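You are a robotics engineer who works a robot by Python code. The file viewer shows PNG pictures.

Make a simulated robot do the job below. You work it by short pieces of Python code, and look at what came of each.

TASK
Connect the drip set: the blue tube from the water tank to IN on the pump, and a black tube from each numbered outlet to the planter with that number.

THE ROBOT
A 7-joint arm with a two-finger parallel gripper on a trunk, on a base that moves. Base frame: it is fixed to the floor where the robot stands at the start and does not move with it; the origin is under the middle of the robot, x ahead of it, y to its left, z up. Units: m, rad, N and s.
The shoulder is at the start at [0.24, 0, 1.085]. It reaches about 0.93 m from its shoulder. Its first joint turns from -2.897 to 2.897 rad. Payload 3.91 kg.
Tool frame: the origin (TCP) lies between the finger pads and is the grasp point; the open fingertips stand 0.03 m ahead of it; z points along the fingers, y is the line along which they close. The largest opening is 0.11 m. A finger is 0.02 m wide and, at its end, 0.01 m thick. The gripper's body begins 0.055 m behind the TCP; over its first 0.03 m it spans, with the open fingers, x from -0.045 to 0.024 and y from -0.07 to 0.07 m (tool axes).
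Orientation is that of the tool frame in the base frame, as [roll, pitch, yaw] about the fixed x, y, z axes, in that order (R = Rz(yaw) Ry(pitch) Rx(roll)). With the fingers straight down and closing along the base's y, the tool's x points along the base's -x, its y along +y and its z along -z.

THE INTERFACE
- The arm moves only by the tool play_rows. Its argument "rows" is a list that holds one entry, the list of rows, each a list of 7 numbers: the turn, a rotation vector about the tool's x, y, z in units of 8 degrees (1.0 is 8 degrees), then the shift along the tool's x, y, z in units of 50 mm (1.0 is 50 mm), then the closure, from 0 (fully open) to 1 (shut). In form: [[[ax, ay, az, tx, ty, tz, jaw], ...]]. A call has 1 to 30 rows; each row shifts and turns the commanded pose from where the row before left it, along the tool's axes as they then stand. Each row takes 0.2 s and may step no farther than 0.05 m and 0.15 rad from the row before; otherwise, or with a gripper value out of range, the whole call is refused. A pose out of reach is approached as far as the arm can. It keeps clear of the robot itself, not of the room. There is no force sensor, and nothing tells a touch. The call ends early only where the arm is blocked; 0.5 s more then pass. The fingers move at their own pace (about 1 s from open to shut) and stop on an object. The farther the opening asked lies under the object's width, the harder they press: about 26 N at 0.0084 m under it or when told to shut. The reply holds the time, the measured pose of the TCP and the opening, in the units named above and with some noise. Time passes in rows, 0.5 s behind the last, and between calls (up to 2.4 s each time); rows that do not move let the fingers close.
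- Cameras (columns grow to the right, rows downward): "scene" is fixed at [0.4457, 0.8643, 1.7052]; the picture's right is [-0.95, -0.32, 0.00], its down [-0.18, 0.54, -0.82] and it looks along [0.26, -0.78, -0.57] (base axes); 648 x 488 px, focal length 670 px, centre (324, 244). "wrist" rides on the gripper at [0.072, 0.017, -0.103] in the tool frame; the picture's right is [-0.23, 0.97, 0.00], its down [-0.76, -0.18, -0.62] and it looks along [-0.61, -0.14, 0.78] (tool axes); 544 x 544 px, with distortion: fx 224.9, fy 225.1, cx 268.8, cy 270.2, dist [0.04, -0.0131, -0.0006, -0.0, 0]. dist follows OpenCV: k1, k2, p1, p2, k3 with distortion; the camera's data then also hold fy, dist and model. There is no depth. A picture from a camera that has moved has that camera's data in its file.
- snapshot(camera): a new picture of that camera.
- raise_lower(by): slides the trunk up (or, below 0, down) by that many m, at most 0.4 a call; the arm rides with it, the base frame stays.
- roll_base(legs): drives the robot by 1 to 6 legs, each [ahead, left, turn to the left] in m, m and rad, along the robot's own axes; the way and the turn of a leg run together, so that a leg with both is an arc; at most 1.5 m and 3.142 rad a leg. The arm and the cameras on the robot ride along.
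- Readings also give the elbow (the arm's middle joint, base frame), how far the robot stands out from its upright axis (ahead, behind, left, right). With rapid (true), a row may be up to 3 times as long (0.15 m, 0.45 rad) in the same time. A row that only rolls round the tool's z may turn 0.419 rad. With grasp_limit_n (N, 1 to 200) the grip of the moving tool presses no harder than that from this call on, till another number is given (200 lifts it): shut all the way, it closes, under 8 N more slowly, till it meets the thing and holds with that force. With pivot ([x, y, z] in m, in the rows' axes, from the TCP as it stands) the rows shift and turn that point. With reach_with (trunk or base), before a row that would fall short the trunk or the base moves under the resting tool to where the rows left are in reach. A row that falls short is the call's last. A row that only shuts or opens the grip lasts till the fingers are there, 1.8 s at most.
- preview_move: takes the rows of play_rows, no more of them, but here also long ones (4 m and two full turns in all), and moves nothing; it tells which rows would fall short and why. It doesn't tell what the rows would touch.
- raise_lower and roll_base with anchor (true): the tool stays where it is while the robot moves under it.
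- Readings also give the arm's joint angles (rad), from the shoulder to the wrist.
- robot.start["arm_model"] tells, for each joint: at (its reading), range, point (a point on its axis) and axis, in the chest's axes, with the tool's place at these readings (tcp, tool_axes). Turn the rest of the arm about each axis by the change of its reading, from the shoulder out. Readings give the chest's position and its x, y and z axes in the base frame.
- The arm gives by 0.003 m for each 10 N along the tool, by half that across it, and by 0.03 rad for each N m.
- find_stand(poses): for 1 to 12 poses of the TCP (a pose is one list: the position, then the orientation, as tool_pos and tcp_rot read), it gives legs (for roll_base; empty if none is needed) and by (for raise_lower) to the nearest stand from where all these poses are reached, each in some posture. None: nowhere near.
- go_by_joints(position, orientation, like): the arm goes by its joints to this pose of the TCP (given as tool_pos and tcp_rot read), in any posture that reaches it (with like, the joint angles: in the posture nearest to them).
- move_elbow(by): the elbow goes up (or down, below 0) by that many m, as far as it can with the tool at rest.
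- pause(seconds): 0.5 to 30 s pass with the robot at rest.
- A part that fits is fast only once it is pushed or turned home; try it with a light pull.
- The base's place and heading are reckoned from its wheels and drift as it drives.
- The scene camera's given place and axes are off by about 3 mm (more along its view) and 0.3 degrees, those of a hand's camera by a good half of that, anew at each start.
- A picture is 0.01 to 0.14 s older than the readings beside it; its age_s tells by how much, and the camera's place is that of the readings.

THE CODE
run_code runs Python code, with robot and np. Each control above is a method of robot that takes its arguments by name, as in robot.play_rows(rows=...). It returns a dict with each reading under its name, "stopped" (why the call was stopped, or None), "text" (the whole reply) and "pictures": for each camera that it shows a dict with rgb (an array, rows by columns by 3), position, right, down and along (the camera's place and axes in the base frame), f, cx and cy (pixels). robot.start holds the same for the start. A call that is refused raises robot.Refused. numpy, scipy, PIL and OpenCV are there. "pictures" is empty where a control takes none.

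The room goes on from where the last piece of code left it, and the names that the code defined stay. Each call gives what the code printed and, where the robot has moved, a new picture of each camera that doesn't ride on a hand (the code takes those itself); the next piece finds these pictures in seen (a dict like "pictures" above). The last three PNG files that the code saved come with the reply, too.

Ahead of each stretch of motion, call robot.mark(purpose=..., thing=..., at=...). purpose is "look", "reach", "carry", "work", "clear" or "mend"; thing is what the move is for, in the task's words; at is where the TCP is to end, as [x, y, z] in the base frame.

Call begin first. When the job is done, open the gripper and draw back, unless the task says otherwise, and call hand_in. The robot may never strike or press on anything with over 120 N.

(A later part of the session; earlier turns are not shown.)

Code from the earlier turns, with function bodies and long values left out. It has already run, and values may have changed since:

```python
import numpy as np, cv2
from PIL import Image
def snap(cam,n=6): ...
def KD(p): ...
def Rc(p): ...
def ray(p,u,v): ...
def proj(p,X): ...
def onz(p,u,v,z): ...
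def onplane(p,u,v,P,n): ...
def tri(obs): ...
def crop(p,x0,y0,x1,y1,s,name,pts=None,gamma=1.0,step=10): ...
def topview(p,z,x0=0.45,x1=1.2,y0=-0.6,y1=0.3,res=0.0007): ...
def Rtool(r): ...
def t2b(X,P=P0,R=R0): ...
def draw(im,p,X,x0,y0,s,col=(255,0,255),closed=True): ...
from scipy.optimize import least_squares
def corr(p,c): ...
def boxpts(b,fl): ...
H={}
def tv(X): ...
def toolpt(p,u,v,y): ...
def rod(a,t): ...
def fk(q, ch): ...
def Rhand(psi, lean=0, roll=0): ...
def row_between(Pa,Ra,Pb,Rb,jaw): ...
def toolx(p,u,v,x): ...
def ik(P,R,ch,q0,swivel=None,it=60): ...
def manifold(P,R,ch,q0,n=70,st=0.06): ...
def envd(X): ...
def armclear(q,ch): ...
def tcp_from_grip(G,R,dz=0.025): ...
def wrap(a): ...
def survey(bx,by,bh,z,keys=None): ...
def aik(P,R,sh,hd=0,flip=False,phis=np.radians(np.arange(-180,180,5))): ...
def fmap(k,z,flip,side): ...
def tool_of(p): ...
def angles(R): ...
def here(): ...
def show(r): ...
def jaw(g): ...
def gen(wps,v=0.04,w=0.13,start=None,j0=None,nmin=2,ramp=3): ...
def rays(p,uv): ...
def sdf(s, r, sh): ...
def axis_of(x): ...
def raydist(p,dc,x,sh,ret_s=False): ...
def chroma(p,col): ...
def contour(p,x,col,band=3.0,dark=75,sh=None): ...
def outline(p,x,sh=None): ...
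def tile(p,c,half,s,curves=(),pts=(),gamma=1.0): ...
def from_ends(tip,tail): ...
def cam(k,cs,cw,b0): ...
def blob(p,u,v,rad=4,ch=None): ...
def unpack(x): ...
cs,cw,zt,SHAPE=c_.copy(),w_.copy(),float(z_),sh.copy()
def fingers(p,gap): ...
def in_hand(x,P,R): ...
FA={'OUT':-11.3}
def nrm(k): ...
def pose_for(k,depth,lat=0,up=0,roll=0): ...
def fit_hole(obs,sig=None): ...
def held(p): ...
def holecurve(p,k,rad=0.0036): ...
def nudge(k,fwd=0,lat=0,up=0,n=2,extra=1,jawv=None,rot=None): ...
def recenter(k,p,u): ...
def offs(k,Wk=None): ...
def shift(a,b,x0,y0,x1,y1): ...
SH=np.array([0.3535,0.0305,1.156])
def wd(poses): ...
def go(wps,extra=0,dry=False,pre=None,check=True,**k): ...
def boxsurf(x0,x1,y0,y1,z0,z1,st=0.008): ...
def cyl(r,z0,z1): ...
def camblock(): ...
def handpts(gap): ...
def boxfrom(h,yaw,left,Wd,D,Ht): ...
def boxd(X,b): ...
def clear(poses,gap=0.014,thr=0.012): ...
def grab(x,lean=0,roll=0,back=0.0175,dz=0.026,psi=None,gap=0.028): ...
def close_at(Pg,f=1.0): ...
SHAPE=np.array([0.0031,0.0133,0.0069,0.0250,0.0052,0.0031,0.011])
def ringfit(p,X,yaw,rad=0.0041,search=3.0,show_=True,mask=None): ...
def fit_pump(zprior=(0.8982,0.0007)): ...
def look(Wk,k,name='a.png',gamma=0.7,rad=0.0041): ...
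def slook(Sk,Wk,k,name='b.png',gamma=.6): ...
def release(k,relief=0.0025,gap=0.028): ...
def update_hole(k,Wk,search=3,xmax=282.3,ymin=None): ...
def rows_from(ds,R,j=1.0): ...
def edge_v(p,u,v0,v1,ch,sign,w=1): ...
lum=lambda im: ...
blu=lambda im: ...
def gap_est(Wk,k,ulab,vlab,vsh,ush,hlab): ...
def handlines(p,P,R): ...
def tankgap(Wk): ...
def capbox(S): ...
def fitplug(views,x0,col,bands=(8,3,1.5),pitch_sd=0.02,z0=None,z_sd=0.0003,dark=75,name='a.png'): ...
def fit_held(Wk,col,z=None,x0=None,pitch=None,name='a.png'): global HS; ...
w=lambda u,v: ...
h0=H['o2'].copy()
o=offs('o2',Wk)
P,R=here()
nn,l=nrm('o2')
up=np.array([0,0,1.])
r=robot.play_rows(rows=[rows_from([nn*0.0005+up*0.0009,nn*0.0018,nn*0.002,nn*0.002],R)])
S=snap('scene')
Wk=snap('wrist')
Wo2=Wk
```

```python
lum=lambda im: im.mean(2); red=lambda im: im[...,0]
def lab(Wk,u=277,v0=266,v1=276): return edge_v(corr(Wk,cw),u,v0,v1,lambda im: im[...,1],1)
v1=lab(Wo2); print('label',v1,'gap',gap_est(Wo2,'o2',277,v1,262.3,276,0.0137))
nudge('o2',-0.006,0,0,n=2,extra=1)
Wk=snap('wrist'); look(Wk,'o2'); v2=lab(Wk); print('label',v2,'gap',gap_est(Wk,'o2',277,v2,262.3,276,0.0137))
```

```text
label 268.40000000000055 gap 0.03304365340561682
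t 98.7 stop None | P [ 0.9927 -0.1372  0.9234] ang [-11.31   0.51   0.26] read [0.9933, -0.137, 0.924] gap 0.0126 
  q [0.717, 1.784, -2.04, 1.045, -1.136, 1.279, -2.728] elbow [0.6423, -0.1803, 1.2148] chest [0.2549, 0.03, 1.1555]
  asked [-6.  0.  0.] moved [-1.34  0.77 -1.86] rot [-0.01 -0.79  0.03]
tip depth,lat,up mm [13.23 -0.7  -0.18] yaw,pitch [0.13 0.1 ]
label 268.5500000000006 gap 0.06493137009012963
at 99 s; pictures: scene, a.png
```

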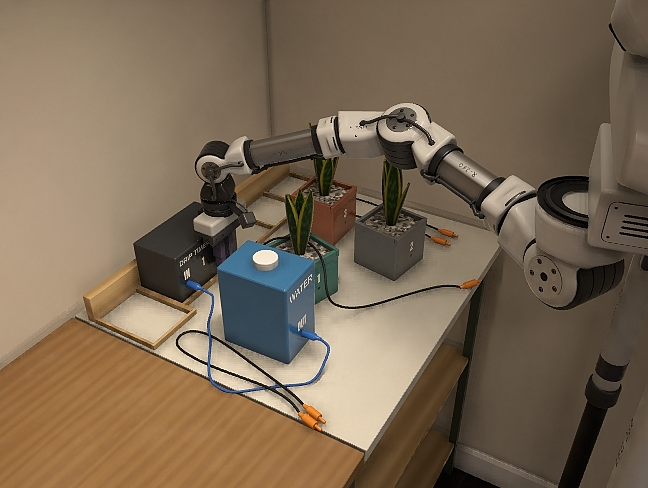

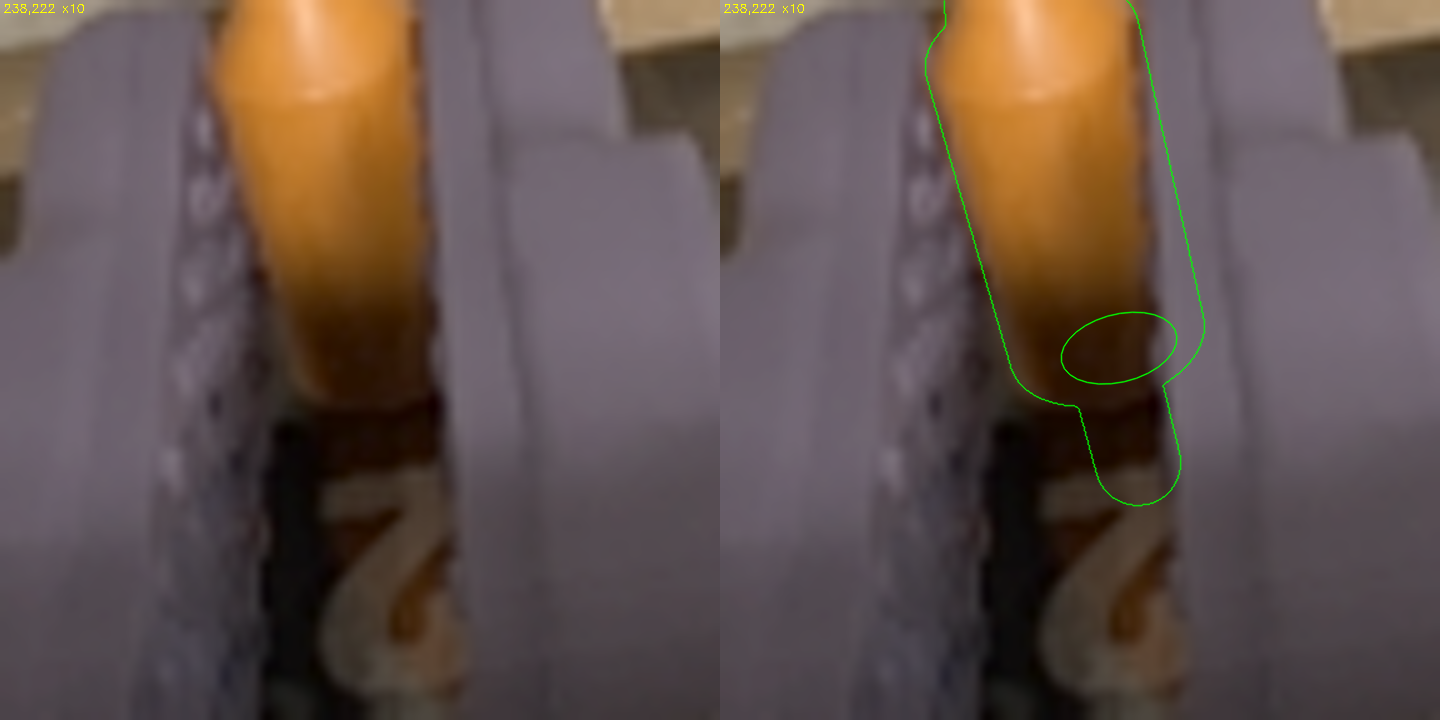

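```python
S=snap('scene'); Sx=corr(S,cs)
x0=from_ends(onz(Sx,479.5,280.5,zt+0.0068),onz(Sx,460.5,287,zt+0.0068))
xB1=fitplug([Sx],x0,'o',bands=(3,1.5),dark=0)
E0=np.array([0.491,-0.296]);E1=np.array([0.58,0.09]); ed_=(E1-E0)/np.linalg.norm(E1-E0); en=np.array([ed_[1],-ed_[0]])
for s in (0.013,0,-0.0125,-0.025): print(s,((xB1[:3]+axis_of(xB1)*s)[:2]-E0)@en)
def table(P_,R_,phs=(30,40,50,60,70,80,90,100,110),flip=False,sh=None):
    o=aik(P_,R_,SH if sh is None else sh,0,flip,np.radians(phs))
    if o is None: print('  out of reach'); return
    Q,m,c,E,ph=o
    for i in range(len(ph)): print('  ',round(ph[i]),np.round(Q[i],2),'m %.2f c %.3f'%(m[i],c[i]),np.round(E[i],3))
for lean in (0,10,20):
    Pg,Ag=grab(xB1,lean,0,back=0.0178,dz=0.026); print('grasp',lean,Pg,Ag,wd([(Pg,Rhand(*Ag))])); table(Pg,Rhand(*Ag),(50,70,90))
    A=(FA['h2'],lean,0); R_=Rhand(*A); n_,l_=nrm('h2'); P_=tcp_from_grip(H['h2']-n_*(0.0178+0.02),R_,0.026); print('h2',P_,wd([(P_,R_)])); table(P_,R_,(50,70,90,110)); clear([(tcp_from_grip(H['h2']-n_*(0.0178),R_,0.026),R_)],thr=0.03)
```

```text
plug [ 0.4957 -0.2804  0.8659] [-135.1    0.1] bias 0.13 cost 0.8 [52]
0.013 -0.005850438948239614
0 0.0010631834882458128
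-0.0125 0.0077108973694818075
-0.025 0.014358611250717813
grasp 0 [ 0.5083 -0.2678  0.8918] (np.float64(-135.11213517015236), 0, 0) [0.341]
   50 [ 2.07  2.12 -2.06  2.35 -1.46  0.86 -0.68] m 0.05 c 0.104 [ 0.23  -0.263  1.328]
   70 [ 2.2   1.82 -1.87  2.35 -1.6   1.18 -0.66] m 0.21 c 0.082 [ 0.174 -0.273  1.234]
   90 [ 2.27  1.5  -1.73  2.35 -1.73  1.5  -0.69] m 0.21 c 0.084 [ 0.148 -0.266  1.126]
h2 [ 0.5994 -0.269   0.926 ] [0.388]
   50 [ 1.83  2.14 -2.    2.2  -1.28  0.93 -2.63] m 0.02 c 0.074 [ 0.304 -0.277  1.339]
   70 [ 1.94  1.85 -1.79  2.2  -1.47  1.23 -2.56] m 0.31 c 0.067 [ 0.259 -0.306  1.248]
   90 [ 1.99  1.54 -1.63  2.2  -1.63  1.54 -2.55] m 0.36 c 0.056 [ 0.241 -0.313  1.143]
   110 [ 1.98  1.23 -1.47  2.2  -1.79  1.85 -2.59] m 0.16 c 0.069 [ 0.251 -0.296  1.039]
  clearance: {('body', 'p2'): (0.0169, 0), ('body', 'leaf2'): (0.0265, 0), ('box', 'p2'): (0.0209, 0), ('box', 'leaf2'): (0.0055, 0), ('neck', 'leaf2'): (0.0044, 0), ('wrist', 'leaf2'): (-0.0096, 0), ('fing', 'p2'): (0.0032, 0)}
grasp 10 [ 0.5115 -0.2646  0.8914] (np.float64(-135.11213517015236), 10, 0) [0.332]
   50 [ 1.96  2.11 -2.07  2.38 -1.6   1.01 -0.46] m 0.05 c 0.098 [ 0.263 -0.275  1.327]
   70 [ 2.09  1.82 -1.88  2.38 -1.72  1.33 -0.49] m 0.18 c 0.071 [ 0.207 -0.291  1.233]
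   90 [ 2.17  1.5  -1.75  2.38 -1.84  1.65 -0.56] m 0.18 c 0.072 [ 0.179 -0.285  1.125]
h2 [ 0.5952 -0.2673  0.9256] [0.354]
   50 [ 1.94  2.16 -1.98  2.31 -1.46  0.76 -2.52] m 0.01 c 0.107 [ 0.272 -0.268  1.344]
   70 [ 2.05  1.85 -1.79  2.31 -1.61  1.08 -2.5 ] m 0.25 c 0.072 [ 0.224 -0.294  1.249]
   90 [ 2.1   1.54 -1.64  2.31 -1.74  1.39 -2.54] m 0.25 c 0.063 [ 0.203 -0.298  1.142]
   110 [ 2.1   1.22 -1.5   2.31 -1.88  1.7  -2.62] m 0.25 c 0.083 [ 0.213 -0.28   1.034]
  clearance: {('body', 'p2'): (0.0208, 0), ('box', 'p2'): (0.0247, 0), ('box', 'leaf2'): (0.026, 0), ('wrist', 'leaf2'): (0.0237, 0), ('fing', 'p2'): (0.005, 0)}
grasp 20 [ 0.5146 -0.2616  0.8903] (np.float64(-135.11213517015236), 20, 0) [0.33]
   50 [ 1.82  2.1  -2.1   2.39 -1.68  1.17 -0.3 ] m 0.07 c 0.094 [ 0.303 -0.287  1.321]
   70 [ 1.97  1.8  -1.92  2.39 -1.79  1.49 -0.35] m 0.17 c 0.063 [ 0.246 -0.308  1.227]
   90 [ 2.06  1.49 -1.78  2.39 -1.93  1.81 -0.45] m 0.17 c 0.062 [ 0.216 -0.302  1.119]
h2 [ 0.5911 -0.2658  0.9244] [0.323]
   50 [ 2.04  2.16 -1.99  2.41 -1.75  0.6  -2.33] m 0.01 c 0.110 [ 0.244 -0.259  1.343]
   70 [ 2.15  1.85 -1.82  2.41 -1.8   0.92 -2.43] m 0.16 c 0.079 [ 0.19  -0.279  1.246]
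   90 [ 2.21  1.53 -1.68  2.41 -1.88  1.24 -2.53] m 0.16 c 0.075 [ 0.167 -0.279  1.137]
   110 [ 2.23  1.2  -1.56  2.41 -1.99  1.54 -2.65] m 0.16 c 0.093 [ 0.176 -0.257  1.027]
  clearance: {('body', 'p2'): (0.029, 0), ('fing', 'p2'): (0.0048, 0)}
at 99 s; pictures: a.png
```

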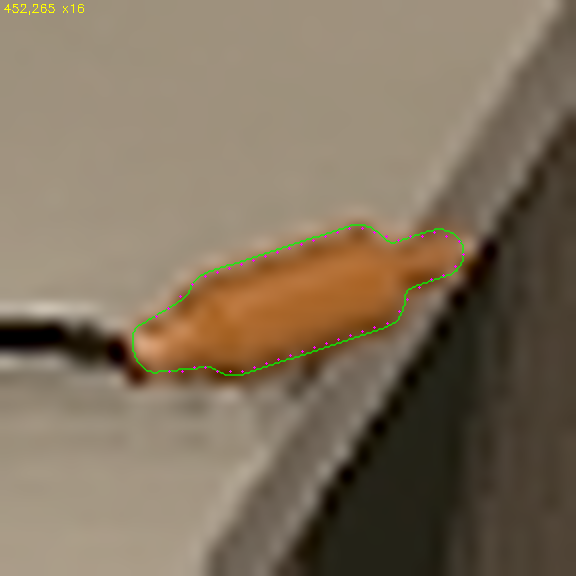

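```python
LEAN=13
Pg,Ag=grab(xB1,LEAN,0,back=0.0178,dz=0.0265); Ph=Pg+[0,0,0.032]; jo=jaw(0.028)
P,R=here(); nn,l=nrm('o2')
wp=[(P+[0,0,0.03],(-11.3,0,0),jo),([0.975,-0.16,1.03],(-14,0,0),jo),([0.92,-0.21,1.095],(-28,2,0),jo),([0.80,-0.228,1.105],(-55,5,0),jo),([0.66,-0.205,1.075],(-90,9,0),jo),([0.555,-0.232,0.99],(-122,12,0),jo),(Ph,Ag,jo)]
rows,poses=go(wp,dry=True,v=0.045,w=0.14); c=clear(poses,gap=0.028,thr=0.02)
```

```text
22 rows would fall short: row 20, 21, 22 (row 20: the arm would meet the robot's body; short by 0.019 m and 0.052 rad; another posture of the arm reaches the last pose; with reach_with the robot looks for a place from which the rows are in reach) [0.66, 0.661, 0.659, 0.655, 0.647, 0.634, 0.608, 0.579, 0.549, 0.52, 0.49, 0.458, 0.427, 0.399, 0.376, 0.356, 0.339, 0.326, 0.318, 0.32, 0.324, 0.326]
  clearance: {('body', 'pump'): (0.014, 0), ('box', 'pump'): (0.0181, 0), ('fing', 'pump'): (0.0039, 0)}
at 99 s; pictures: scene
```

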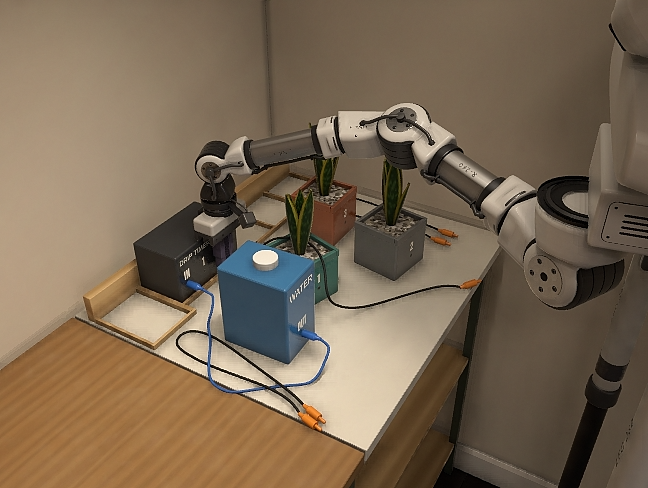

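```python
def pv(wps,start=None):
    """coarse preview through way poses"""
    P,R=here(); rows=[]
    for p,a in wps:
        Rn=Rhand(*a); rows.append([float(i) for i in row_between(P,R,np.array(p,float),Rn,0.7)]); P,R=np.array(p,float),Rn
    return robot.preview_move(rows=[rows])['text']
base=[(w_[0],w_[1]) for w_ in wp[:5]]
for lean,roll in [(13,0),(20,0),(25,0),(0,0),(13,-5),(13,-8),(20,-5),(13,8),(25,8)]:
    Pg,Ag=grab(xB1,lean,roll,back=0.0178,dz=0.027)
    print(lean,roll,pv(base+[([0.565,-0.235,0.99],(-122,lean,roll)),(Pg+[0,0,0.03],Ag),(Pg,Ag)])[:170])
for lean,roll in [(13,0),(10,0),(13,-10),(13,-20),(20,-20),(20,-10),(5,-15),(13,10)]:
    A=(FA['h2'],lean,roll); R_=Rhand(*A); n_,l_=nrm('h2'); P_=tcp_from_grip(H['h2']-n_*(0.0178+0.023),R_,0.027)
    print('h2',lean,roll,wd([(P_,R_)]),pv(base+[([0.59,-0.235,0.99],(-50,lean,roll)),(P_,A)])[:170])
```

```text
13 0 would fall short: row 7 (row 7: the arm would meet the robot's body; short by 0.034 m and 0.087 rad; another posture of the arm reaches the last pose; with reach_with the
20 0 every row is in reach
25 0 every row is in reach
0 0 would fall short: row 7, 8 (row 7: the arm would meet the robot's body; short by 0.082 m and 0.209 rad; another posture of the arm reaches the last pose; with reach_with 
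13 -5 every row is in reach
13 -8 every row is in reach
20 -5 every row is in reach
13 8 would fall short: row 7, 8 (row 7: the arm would meet the robot's body; short by 0.08 m and 0.209 rad; another posture of the arm reaches the last pose; with reach_with t
25 8 every row is in reach
h2 13 0 [0.342] would fall short: row 7 (row 7: the arm would meet the robot's body; short by 0.051 m and 0.349 rad; another posture of the arm reaches the last pose; with reach_with the
h2 10 0 [0.351] would fall short: row 7 (row 7: the arm would meet the robot's body; short by 0.034 m and 0.244 rad; another posture of the arm reaches the last pose; with reach_with the
h2 13 -10 [0.322] every row is in reach
h2 13 -20 [0.307] every row is in reach
h2 20 -20 [0.285] every row is in reach
h2 20 -10 [0.3] would fall short: row 7 (row 7: the arm would meet the robot's body; short by 0.034 m and 0.244 rad; another posture of the arm reaches the last pose; with reach_with the
h2 5 -15 [0.342] every row is in reach
h2 13 10 [0.365] would fall short: row 6, 7 (row 6: the arm would meet the robot's body; short by 0.013 m and 0.087 rad; another posture of the arm reaches the last pose; with reach_with
at 99 s; pictures: scene
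```

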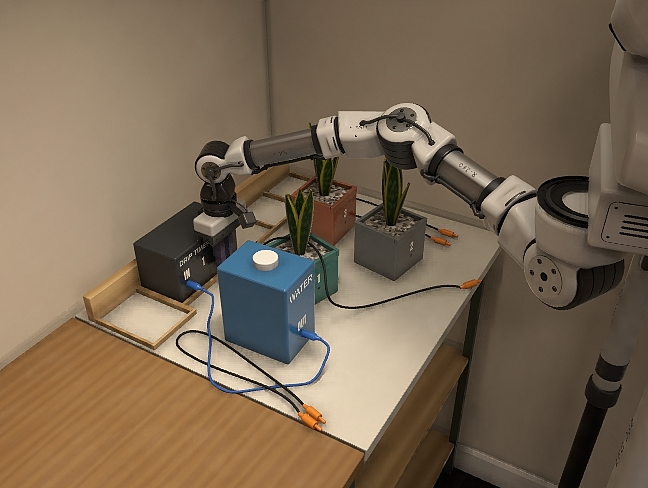

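```python
for lean,roll,dy in [(16,-4,0),(16,-4,-0.008),(16,-2,0),(16,0,0)]:
    Pg,Ag=grab(xB1,lean,roll,back=0.0178,dz=0.027); Pg=Pg+[dy,0,0]
    print(lean,roll,dy,pv(base+[([0.565,-0.235,0.99],(-122,lean,roll)),(Pg+[0,0,0.03],Ag),(Pg,Ag)])[:120])
Pg,Ag=grab(xB1,16,-4,back=0.0178,dz=0.027)
for lean,roll,bk in [(16,-12,0.023),(16,-16,0.023),(16,-16,0.035),(16,-20,0.035)]:
    A=(FA['h2'],lean,roll); R_=Rhand(*A); n_,l_=nrm('h2'); P_=tcp_from_grip(H['h2']-n_*(0.0178+bk),R_,0.027)
    print('h2',lean,roll,bk,wd([(P_,R_)]),pv(base+[([0.565,-0.235,0.99],(-122,16,-4)),(Pg+[0,0,0.03],Ag),(Pg,Ag),([0.56,-0.24,0.95],(-90,16,-14)),(P_,A)])[:120])
    clear([(tcp_from_grip(H['h2']-n_*(0.0178),R_,0.027),R_)],thr=0.025)
R_=Rhand(*Ag); X=handpts(0.028)['fing']@R_.T+Pg; print('finger clearance',X[:,2].min()-zt)
```

```text
16 -4 0 every row is in reach
16 -4 -0.008 every row is in reach
16 -2 0 every row is in reach
16 0 0 every row is in reach
h2 16 -12 0.023 [0.309] every row is in reach
  clearance: {('body', 'p2'): (0.019, 0), ('box', 'p2'): (0.0236, 0), ('fing', 'p2'): (0.0051, 0)}
h2 16 -16 0.023 [0.303] every row is in reach
  clearance: {('body', 'p2'): (0.0177, 0), ('box', 'p2'): (0.021, 0), ('fing', 'p2'): (0.0051, 0)}
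h2 16 -16 0.035 [0.292] every row is in reach
  clearance: {('body', 'p2'): (0.0177, 0), ('box', 'p2'): (0.021, 0), ('fing', 'p2'): (0.0051, 0)}
h2 16 -20 0.035 [0.286] every row is in reach
  clearance: {('body', 'p2'): (0.0164, 0), ('box', 'p2'): (0.0179, 0), ('fing', 'p2'): (0.0051, 0)}
finger clearance -0.0005286930028119974
at 99 s; pictures: scene
```

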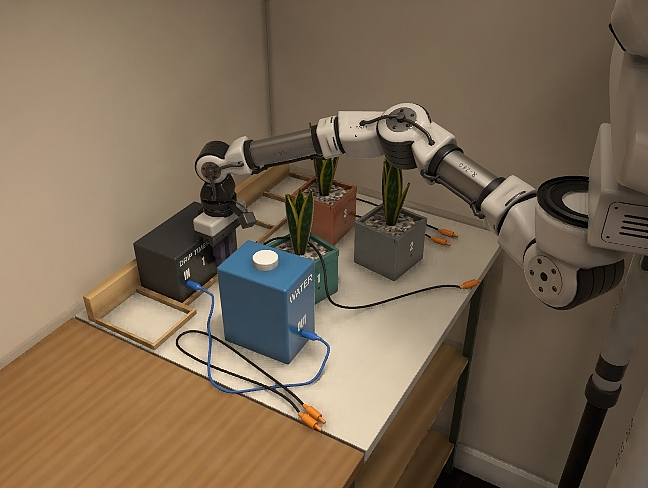

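```python
LEAN=18
Pg,Ag=grab(xB1,LEAN,-0.5,back=0.0178,dz=0.027); Ph=Pg+[0,0,0.03]
A=(FA['h2'],LEAN,-17); R_=Rhand(*A); P_=tcp_from_grip(H['h2']-n_*(0.0178+0.028),R_,0.027)
t=pv(base+[([0.565,-0.235,0.99],(-122,LEAN,-3)),(Pg+[0,0,0.03],Ag),(Pg,Ag),([0.56,-0.24,0.95],(-90,LEAN,-14)),(P_,A)]); print(t,wd([(P_,R_)]))
P,R=here()
wp=[(P+[0,0,0.03],(-11.3,0,0),jo),([0.975,-0.16,1.03],(-14,0,0),jo),([0.92,-0.21,1.095],(-28,2,0),jo),([0.80,-0.228,1.105],(-55,6,-1),jo),([0.665,-0.21,1.075],(-90,12,-4),jo),([0.562,-0.235,0.99],(-123,17,-4),jo),(Ph,Ag,jo)]
rows,poses=go(wp,dry=True,v=0.045,w=0.14); c=clear(poses,gap=0.028,thr=0.02)
if 'every row' in t and 'every row' in robot.preview_move(rows=[rows])['text']:
    robot.mark(purpose='clear',thing='black tube plug in outlet 2',at=[float(i) for i in P+[0,0,0.03]])
    release('o2')
    robot.mark(purpose='reach',thing='free plug of the black tube for planter 2',at=[float(i) for i in Pg])
    wp[0]=(here()[0]+[0,0,0.03],(-11.3,0,0),jo)
    go(wp,v=0.045,w=0.14)
    S=snap('scene'); Wk=snap('wrist')
    Image.fromarray(S['rgb'][100:420,150:560]).resize((1230,960),Image.LANCZOS).save('b.png')
    Image.fromarray(Wk['rgb']).resize((1088,1088),Image.LANCZOS).save('c.png')
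    xw=fitplug([corr(Wk,cw)],xB1,'o')
```

```text
every row is in reach [0.29]
22 rows every row is in reach [0.66, 0.661, 0.659, 0.655, 0.647, 0.633, 0.606, 0.575, 0.545, 0.516, 0.487, 0.458, 0.431, 0.407, 0.386, 0.369, 0.355, 0.344, 0.334, 0.328, 0.326, 0.326]
  clearance: {('body', 'pump'): (0.0141, 0), ('box', 'pump'): (0.0182, 0), ('fing', 'pump'): (0.0039, 0)}
t 99.6 stop None | P [ 0.9926 -0.1371  0.9235] ang [-11.32   0.55   0.28] read [0.9932, -0.1369, 0.9241] gap 0.0276 
  q [0.716, 1.782, -2.04, 1.044, -1.138, 1.279, -2.728] elbow [0.6423, -0.1803, 1.2148] chest [0.2544, 0.0301, 1.1557]
t 104.4 stop None | P [ 0.516  -0.2598  0.9237] ang [-135.4    18.14   -0.56] read [0.516, -0.2603, 0.9237] gap 0.0276 
  q [2.012, 1.857, -1.819, 2.403, -1.674, 1.491, -0.401] elbow [0.2342, -0.2968, 1.2474] chest [0.2541, 0.0298, 1.156]
  n 22 err mm [1.5821 2.3299 2.1735] deg [-0.0523  0.143  -0.2893]
  plug [ 0.4934 -0.2745  0.8659] [-140.4    1.6] bias 0.20 cost 4.8 [122]
at 104 s; pictures: scene, b.png, c.png, a.png
```

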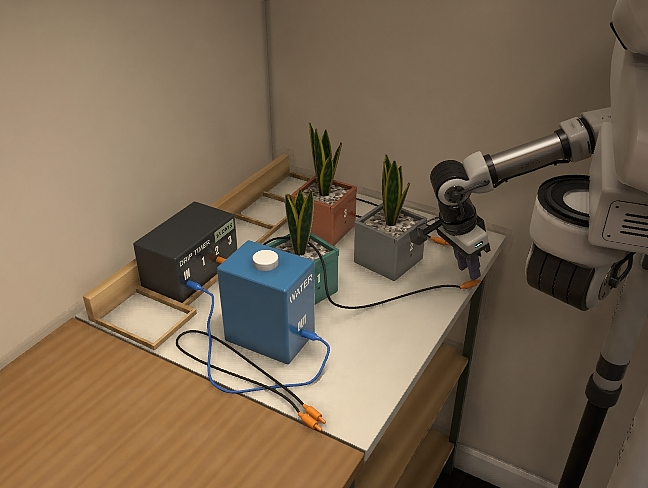

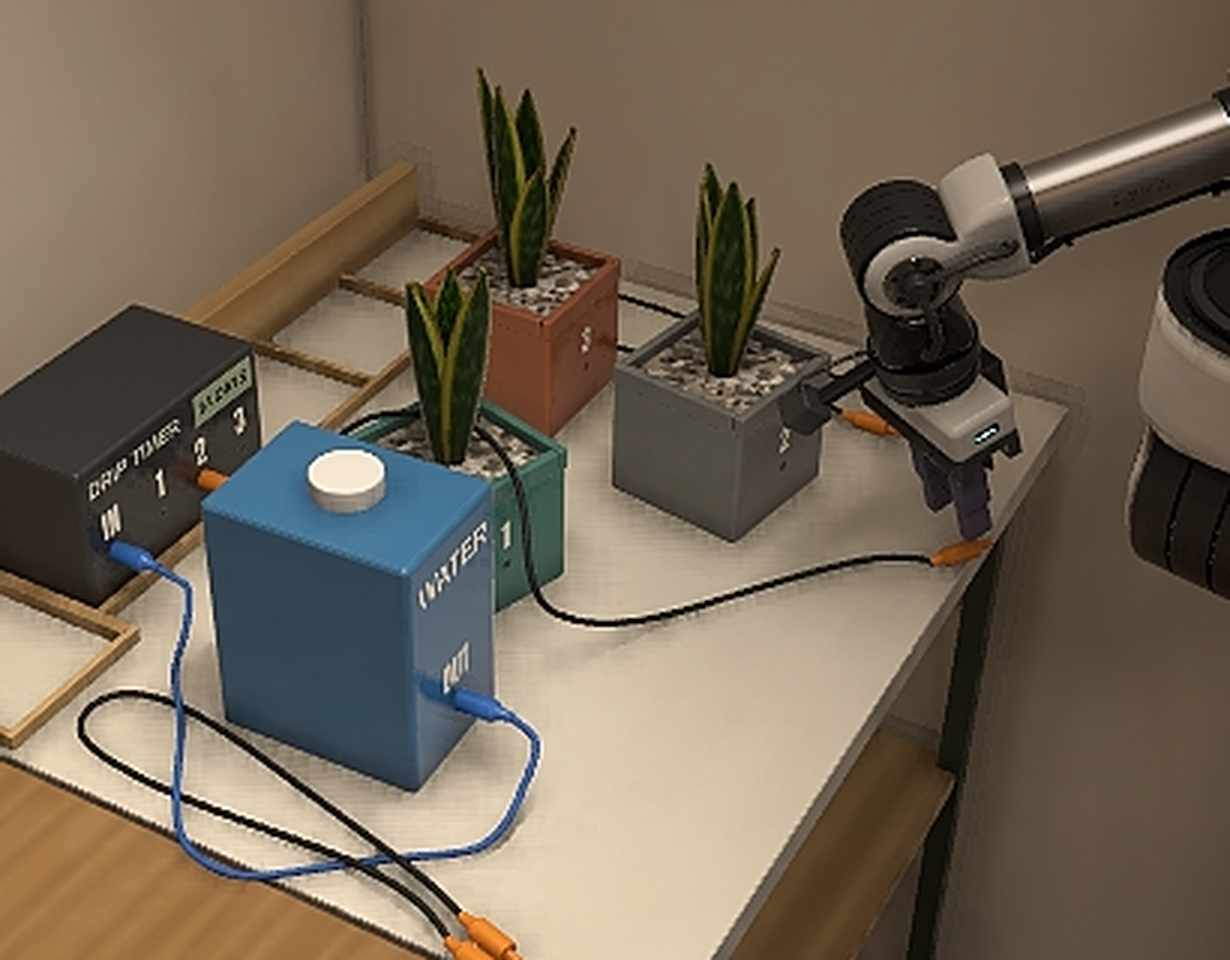

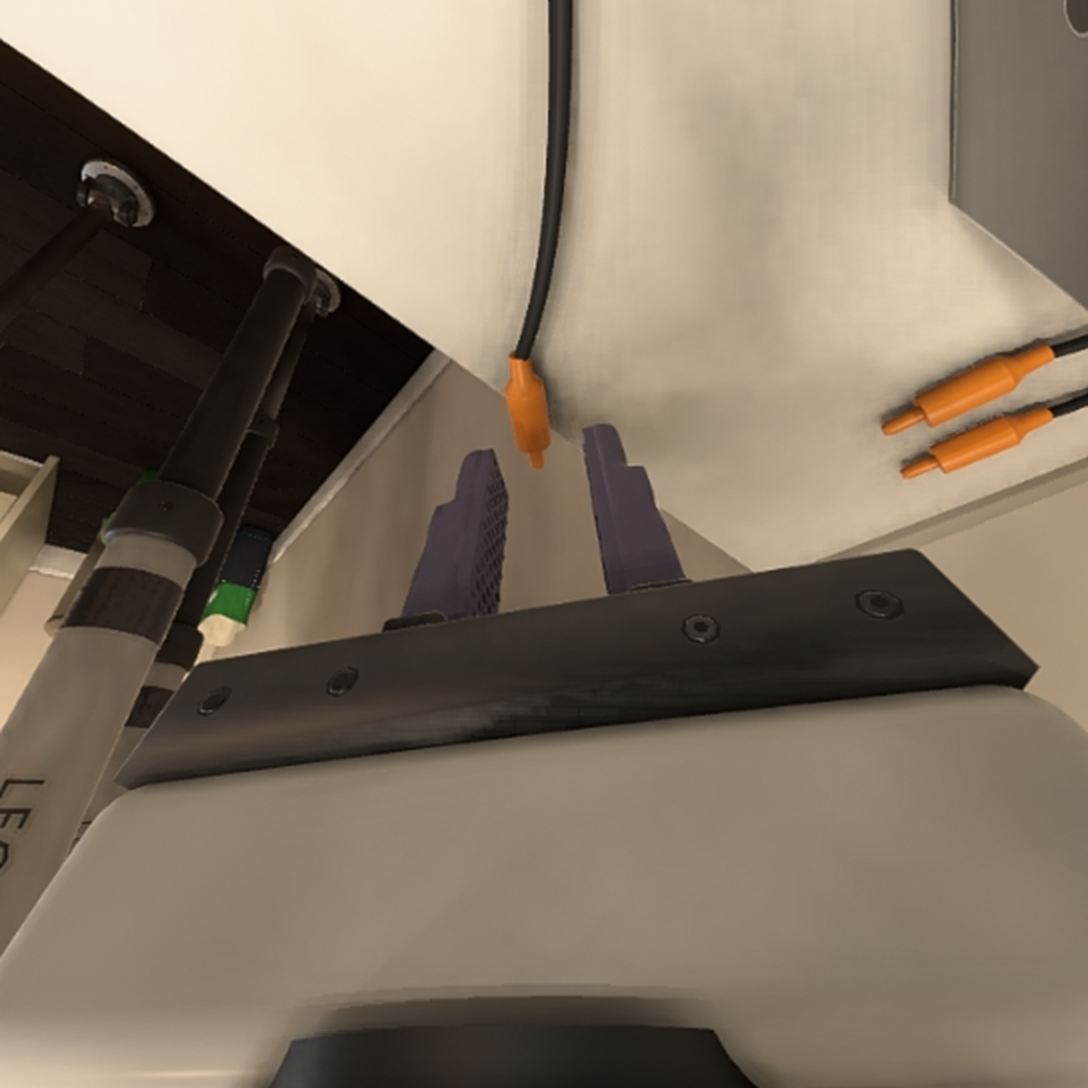

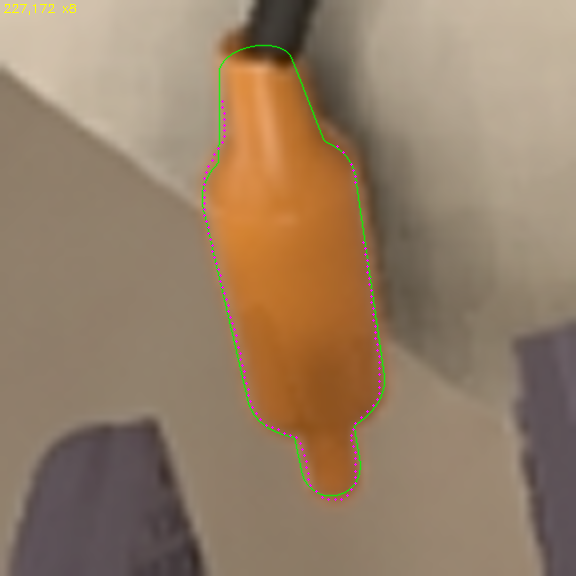

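```python
Wk=snap('wrist',2); x1=fitplug([corr(Wk,cw)],xw,'o',name='b.png')
Pg,Ag=grab(x1,LEAN,-1.0,back=0.0178,dz=0.027)
ok=abs(x1[1]-xw[1])<0.008 and abs(x1[0]-xw[0])<0.008
if ok:
    go([(Pg,Ag,jo)],v=0.017)
    Wk=snap('wrist',2); x2=fitplug([corr(Wk,cw)],x1,'o',name='c.png')
    Pg2,_=grab(x2,LEAN,-1.0,back=0.0178,dz=0.027); P,R=here(); print('correction',(Pg2-P)*1000)
    if np.linalg.norm(Pg2-P)<0.007:
        close_at(Pg2)
        Wk=snap('wrist'); P,R=tool_of(Wk); HS,HA=in_hand(x2,P,R); print(HS,HA)
        HA[1]=0; HA/=np.linalg.norm(HA); HS[1]=0.0005
        fit_held(Wk,'o')
```

```text
plug [ 0.4934 -0.2744  0.8659] [-140.5    1.5] bias 0.14 cost 4.4 [135]
t 105.7 stop None | P [ 0.5124 -0.2573  0.8918] ang [-140.01   18.1    -1.  ] read [0.5124, -0.259, 0.8921] gap 0.0276 
  q [1.986, 1.799, -1.901, 2.375, -1.731, 1.484, -0.312] elbow [0.2433, -0.3055, 1.2229] chest [0.2541, 0.0298, 1.1557]
  n 5 err mm [-1.532   0.8021  0.6389] deg [-0.0695  0.0781  0.4876]
  plug [ 0.4915 -0.2744  0.8659] [-140.4    4.4] bias -0.07 cost 10.8 [78]
correction [-0.4482 -0.8502 -1.5285]
t 106.7 stop None | P [ 0.513  -0.2603  0.8921] ang [-139.96   18.06   -0.86] read [0.5126, -0.2601, 0.8913] gap 0.013 
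  q [1.986, 1.799, -1.901, 2.372, -1.735, 1.482, -0.316] elbow [0.2423, -0.3058, 1.2288] chest [0.254, 0.0299, 1.1557]
  err [ 1.0527 -2.1277  1.9038]
[-0.0161 -0.0026  0.0329] [-0.9716 -0.0092  0.2364]
  HS [-0.0175 -0.      0.0332] bias 0.33 61
at 107 s; pictures: scene, b.png, c.png, a.png
```

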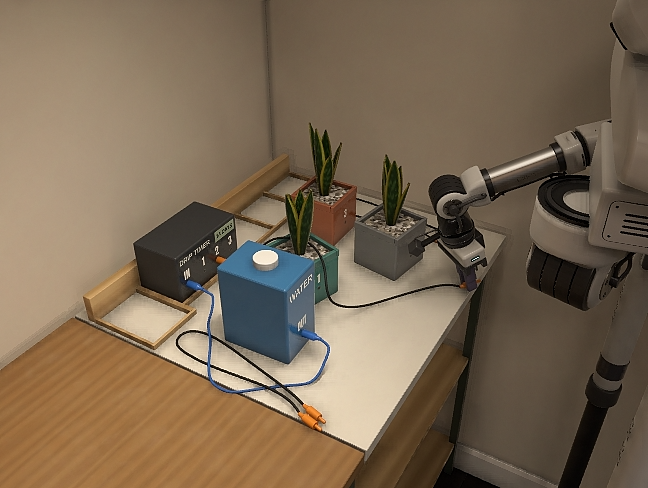

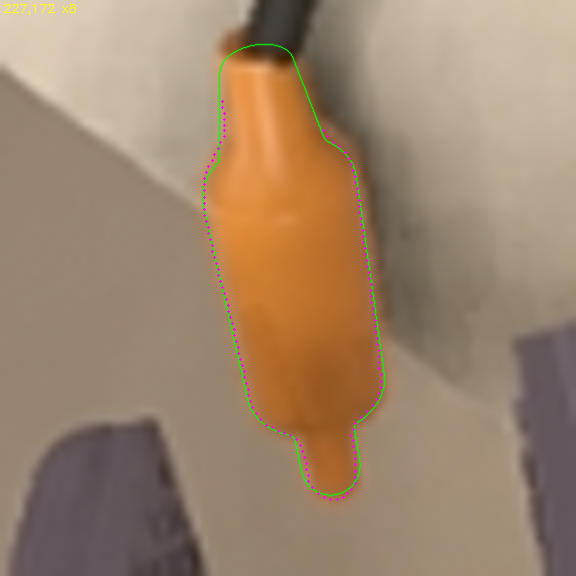

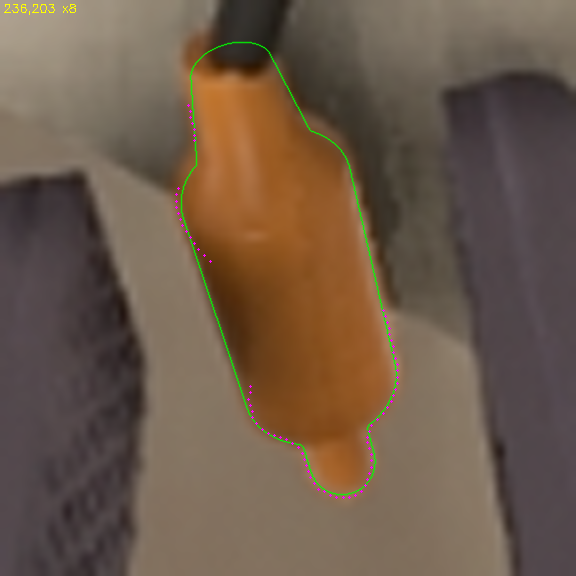

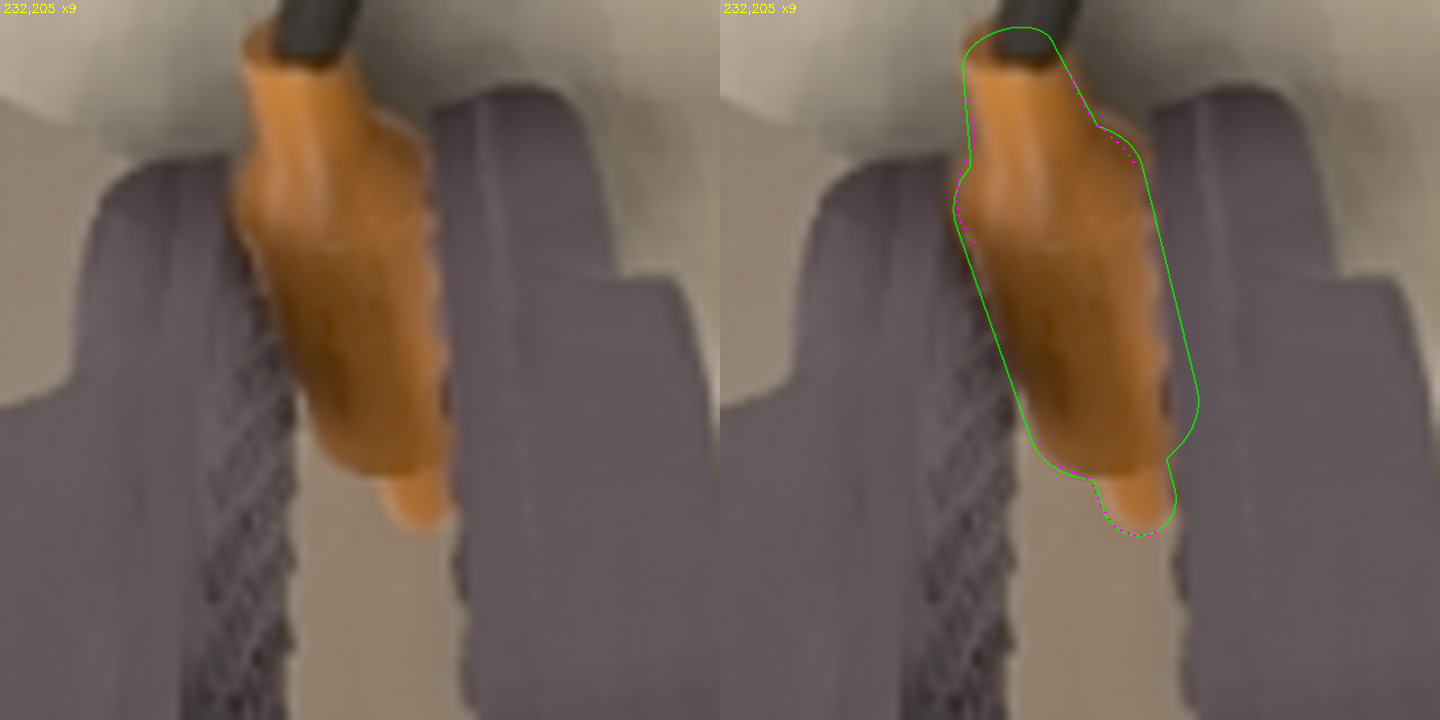

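```python
S=snap('scene'); Wk=snap('wrist'); Sx=corr(S,cs); x=held(Wk); print(x[:3],np.degrees(x[3:]))
c=proj(Sx,x[:3]-axis_of(x)*0.008)[0]
Image.fromarray(np.hstack([tile(Sx,c,20,16,gamma=.7),tile(Sx,c,20,16,[outline(Sx,x)],gamma=.7)])).save('a.png')
```

```text
[ 0.4921 -0.2773  0.866 ] [-139.8933    4.3851]
at 107 s; pictures: a.png
```

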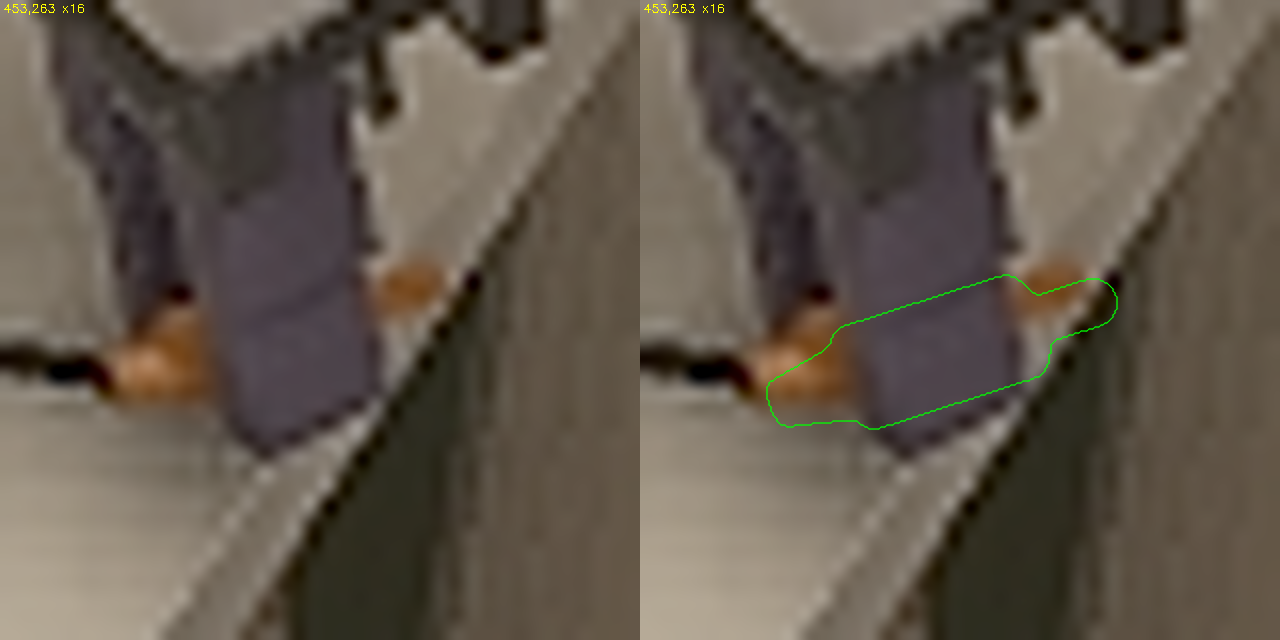

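```python
def fingcurves(p,Wk,gap=0.013):
    P,R=tool_of(Wk); out=[]
    for s in (1,-1):
        y=s*(gap/2+0.01); out.append(proj(p,np.array([[-.01,y,0.012],[-.01,y,.03],[.01,y,.03],[.01,y,.012]])@R.T+P))
        y=s*(gap/2); out.append(proj(p,np.array([[-.01,y,-0.03],[-.01,y,.03],[.01,y,.03],[.01,y,-.03]])@R.T+P))
    return out
Image.fromarray(np.hstack([tile(Sx,c,20,16,gamma=.6),tile(Sx,c,20,16,fingcurves(Sx,Wk),gamma=.6)])).save('a.png')
def fit_held2(Wk,Sk=None,col='o',sh=(0,0),name='b.png',pitch0=None,pitch_sd=0.05,z_sd=0.004,set_=True):
    """plug in the hand: along, across, depth in the fingers and pitch, from the wrist view and (if given) the scene view shifted by sh px"""
    global HS,HA
    p=corr(Wk,cw); P,R=tool_of(Wk); a0=np.arctan2(HA[2],-HA[0]); a1=a0 if pitch0 is None else np.radians(pitch0)
    y=np.array([HS[0],HS[1],HS[2],a1,0.35]); y0=y.copy(); views=[p]
    if Sk is not None:
        s=corr(Sk,cs); s['cx']=s['cx']+sh[0]; s['cy']=s['cy']+sh[1]; views.append(s)
    def mk(y):
        a=R@np.array([-np.cos(y[3]),0,np.sin(y[3])]); return np.r_[P+R@y[:3],np.arctan2(a[1],a[0]),np.arcsin(a[2])]
    for band in (4,2.5,1.3):
        CT=[]
        for v in views:
            pts=contour(v,mk(y),col,band if 'dist' in v else max(band,1.8),dark=0)
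            if 'dist' in v: pts=pts[(pts[:,0]<(pts[:,1]-220)*0.07+277.3)|(pts[:,1]<218)]
            else:
                d,s_=raydist(v,rays(v,pts),mk(y),SHAPE,True); pts=pts[(s_>-0.002)|(s_<-0.03)]
            CT.append((v,pts,rays(v,pts)))
        def f(y): return np.concatenate([(raydist(v,dc,mk(y),SHAPE)+y[4])/0.5*np.sqrt(min(1,25/len(pts))) for v,pts,dc in CT]+[[(y[4]-0.35)/0.15,(y[1]-0.0003)/0.0007,(y[2]-y0[2])/z_sd,(y[3]-a1)/pitch_sd]])
        so=least_squares(f,y,loss='soft_l1',x_scale=[.001,.001,.001,.03,.3]); y=so.x
    sd=np.sqrt(np.diag(np.linalg.inv(so.jac.T@so.jac)))
    print('  HS',np.round(y[:3],4),'lean %.1f bias %.2f'%(np.degrees(y[3]),y[4]),'sd',np.round(sd[:3]*1e3,2),round(np.degrees(sd[3]),1),'cost %.1f'%so.cost,[len(c_[1]) for c_ in CT])
    if set_: HS=y[:3].copy(); HA=np.array([-np.cos(y[3]),0,np.sin(y[3])])
    ts=[tile(v,proj(v,mk(y)[:3]-axis_of(mk(y))*.012)[0],(40 if 'dist' in v else 20),(8 if 'dist' in v else 16),[outline(v,mk(y))],pts,gamma=.7) for v,pts,dc in CT]
    if name: Image.fromarray(np.hstack(ts)).save(name)
    return y
fit_held2(Wk,None,set_=False,pitch0=18)
fit_held2(Wk,S,set_=False,pitch0=18,name='c.png')
```

```text
HS [-0.0179 -0.0002  0.0337] lean 11.9 bias 0.37 sd [0.3  0.16 0.59] 1.2 cost 6.0 [61]
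  HS [-0.015   0.0007  0.029 ] lean 15.2 bias 0.36 sd [0.19 0.1  0.09] 0.9 cost 17.1 [59, 19]
at 107 s; pictures: a.png, b.png, c.png
```

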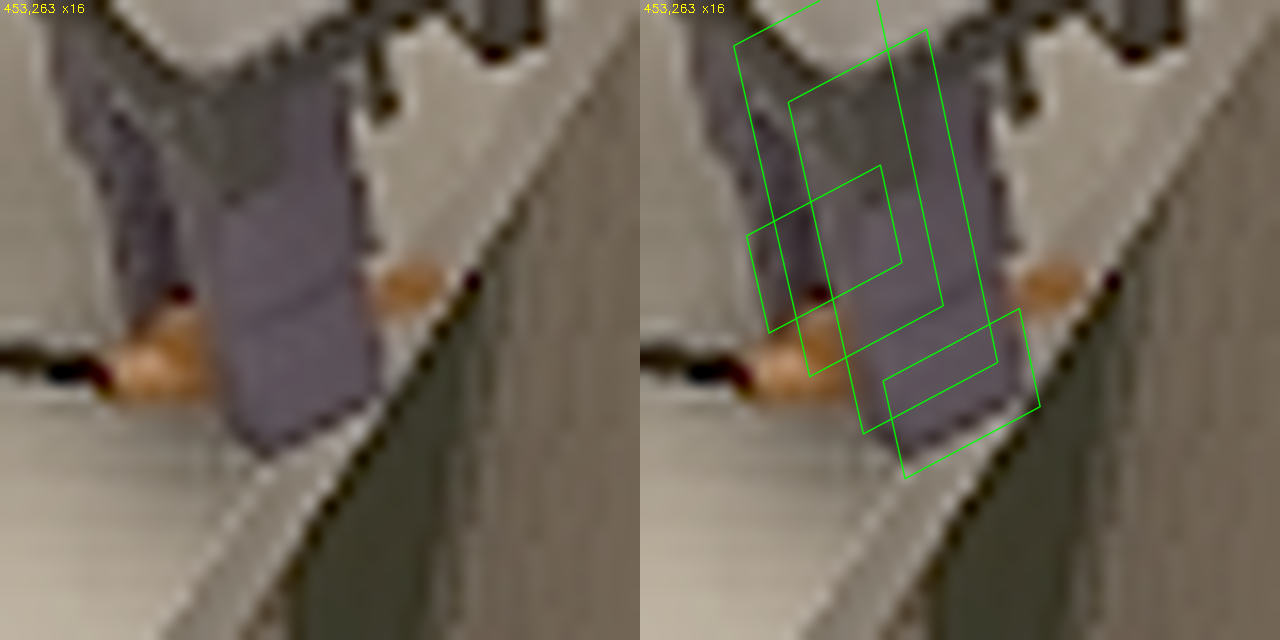

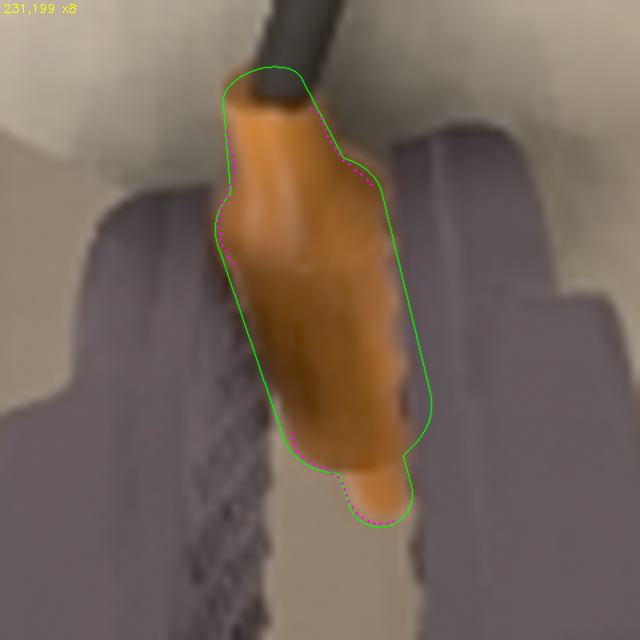

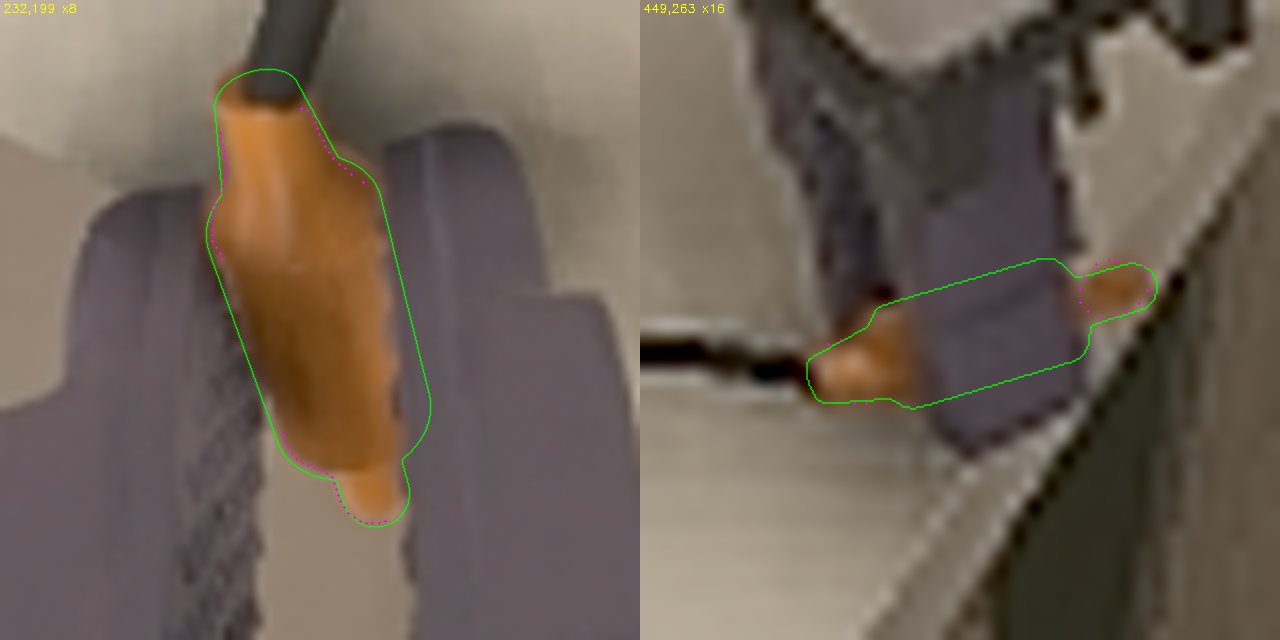

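```python
fit_held2(Wk,S,sh=(-1.0,-1.1),pitch0=17,pitch_sd=0.03,name='a.png')
print(H['h2'],FA['h2'])
# planter 2's port from the first scene picture and the wrist picture just taken on the way in
Pe,Ae=pose_for('h2',-0.012,lat=0.004,up=-0.001,roll=-15); print(Pe,Ae)
P,R=here()
wp=[(P+[0.004,0.002,0.022],(-137,18,-2),1),([0.548,-0.247,0.942],(-92,17,-11),1),([0.573,-0.247,0.936],(-48,16,-15),1),(Pe,Ae,1)]
rows,poses=go(wp,dry=True,v=0.03,w=0.145); c=clear(poses,thr=0.025)
n_,l_=nrm('h2'); print([round(float((P_+R_@(HS+HA*0.0135)-H['h2'])@n_),4) for P_,R_ in poses])
```

```text
HS [-0.0168  0.0002  0.032 ] lean 14.0 bias 0.29 sd [0.19 0.1  0.12] 0.9 cost 13.0 [61, 19]
[ 0.6346 -0.2827  0.9   ] -21.3
[ 0.5929 -0.2548  0.9252] [-21.3     13.9757 -15.    ]
18 rows every row is in reach [0.335, 0.333, 0.333, 0.331, 0.329, 0.327, 0.324, 0.321, 0.317, 0.313, 0.309, 0.304, 0.3, 0.298, 0.3, 0.303, 0.306, 0.308]
  clearance: all > 0.025
[-0.1396, -0.1366, -0.1283, -0.1194, -0.1107, -0.102, -0.093, -0.0837, -0.0745, -0.0659, -0.0575, -0.0494, -0.0414, -0.0332, -0.0247, -0.0174, -0.0131, -0.0115]
at 107 s; pictures: scene, a.png
```

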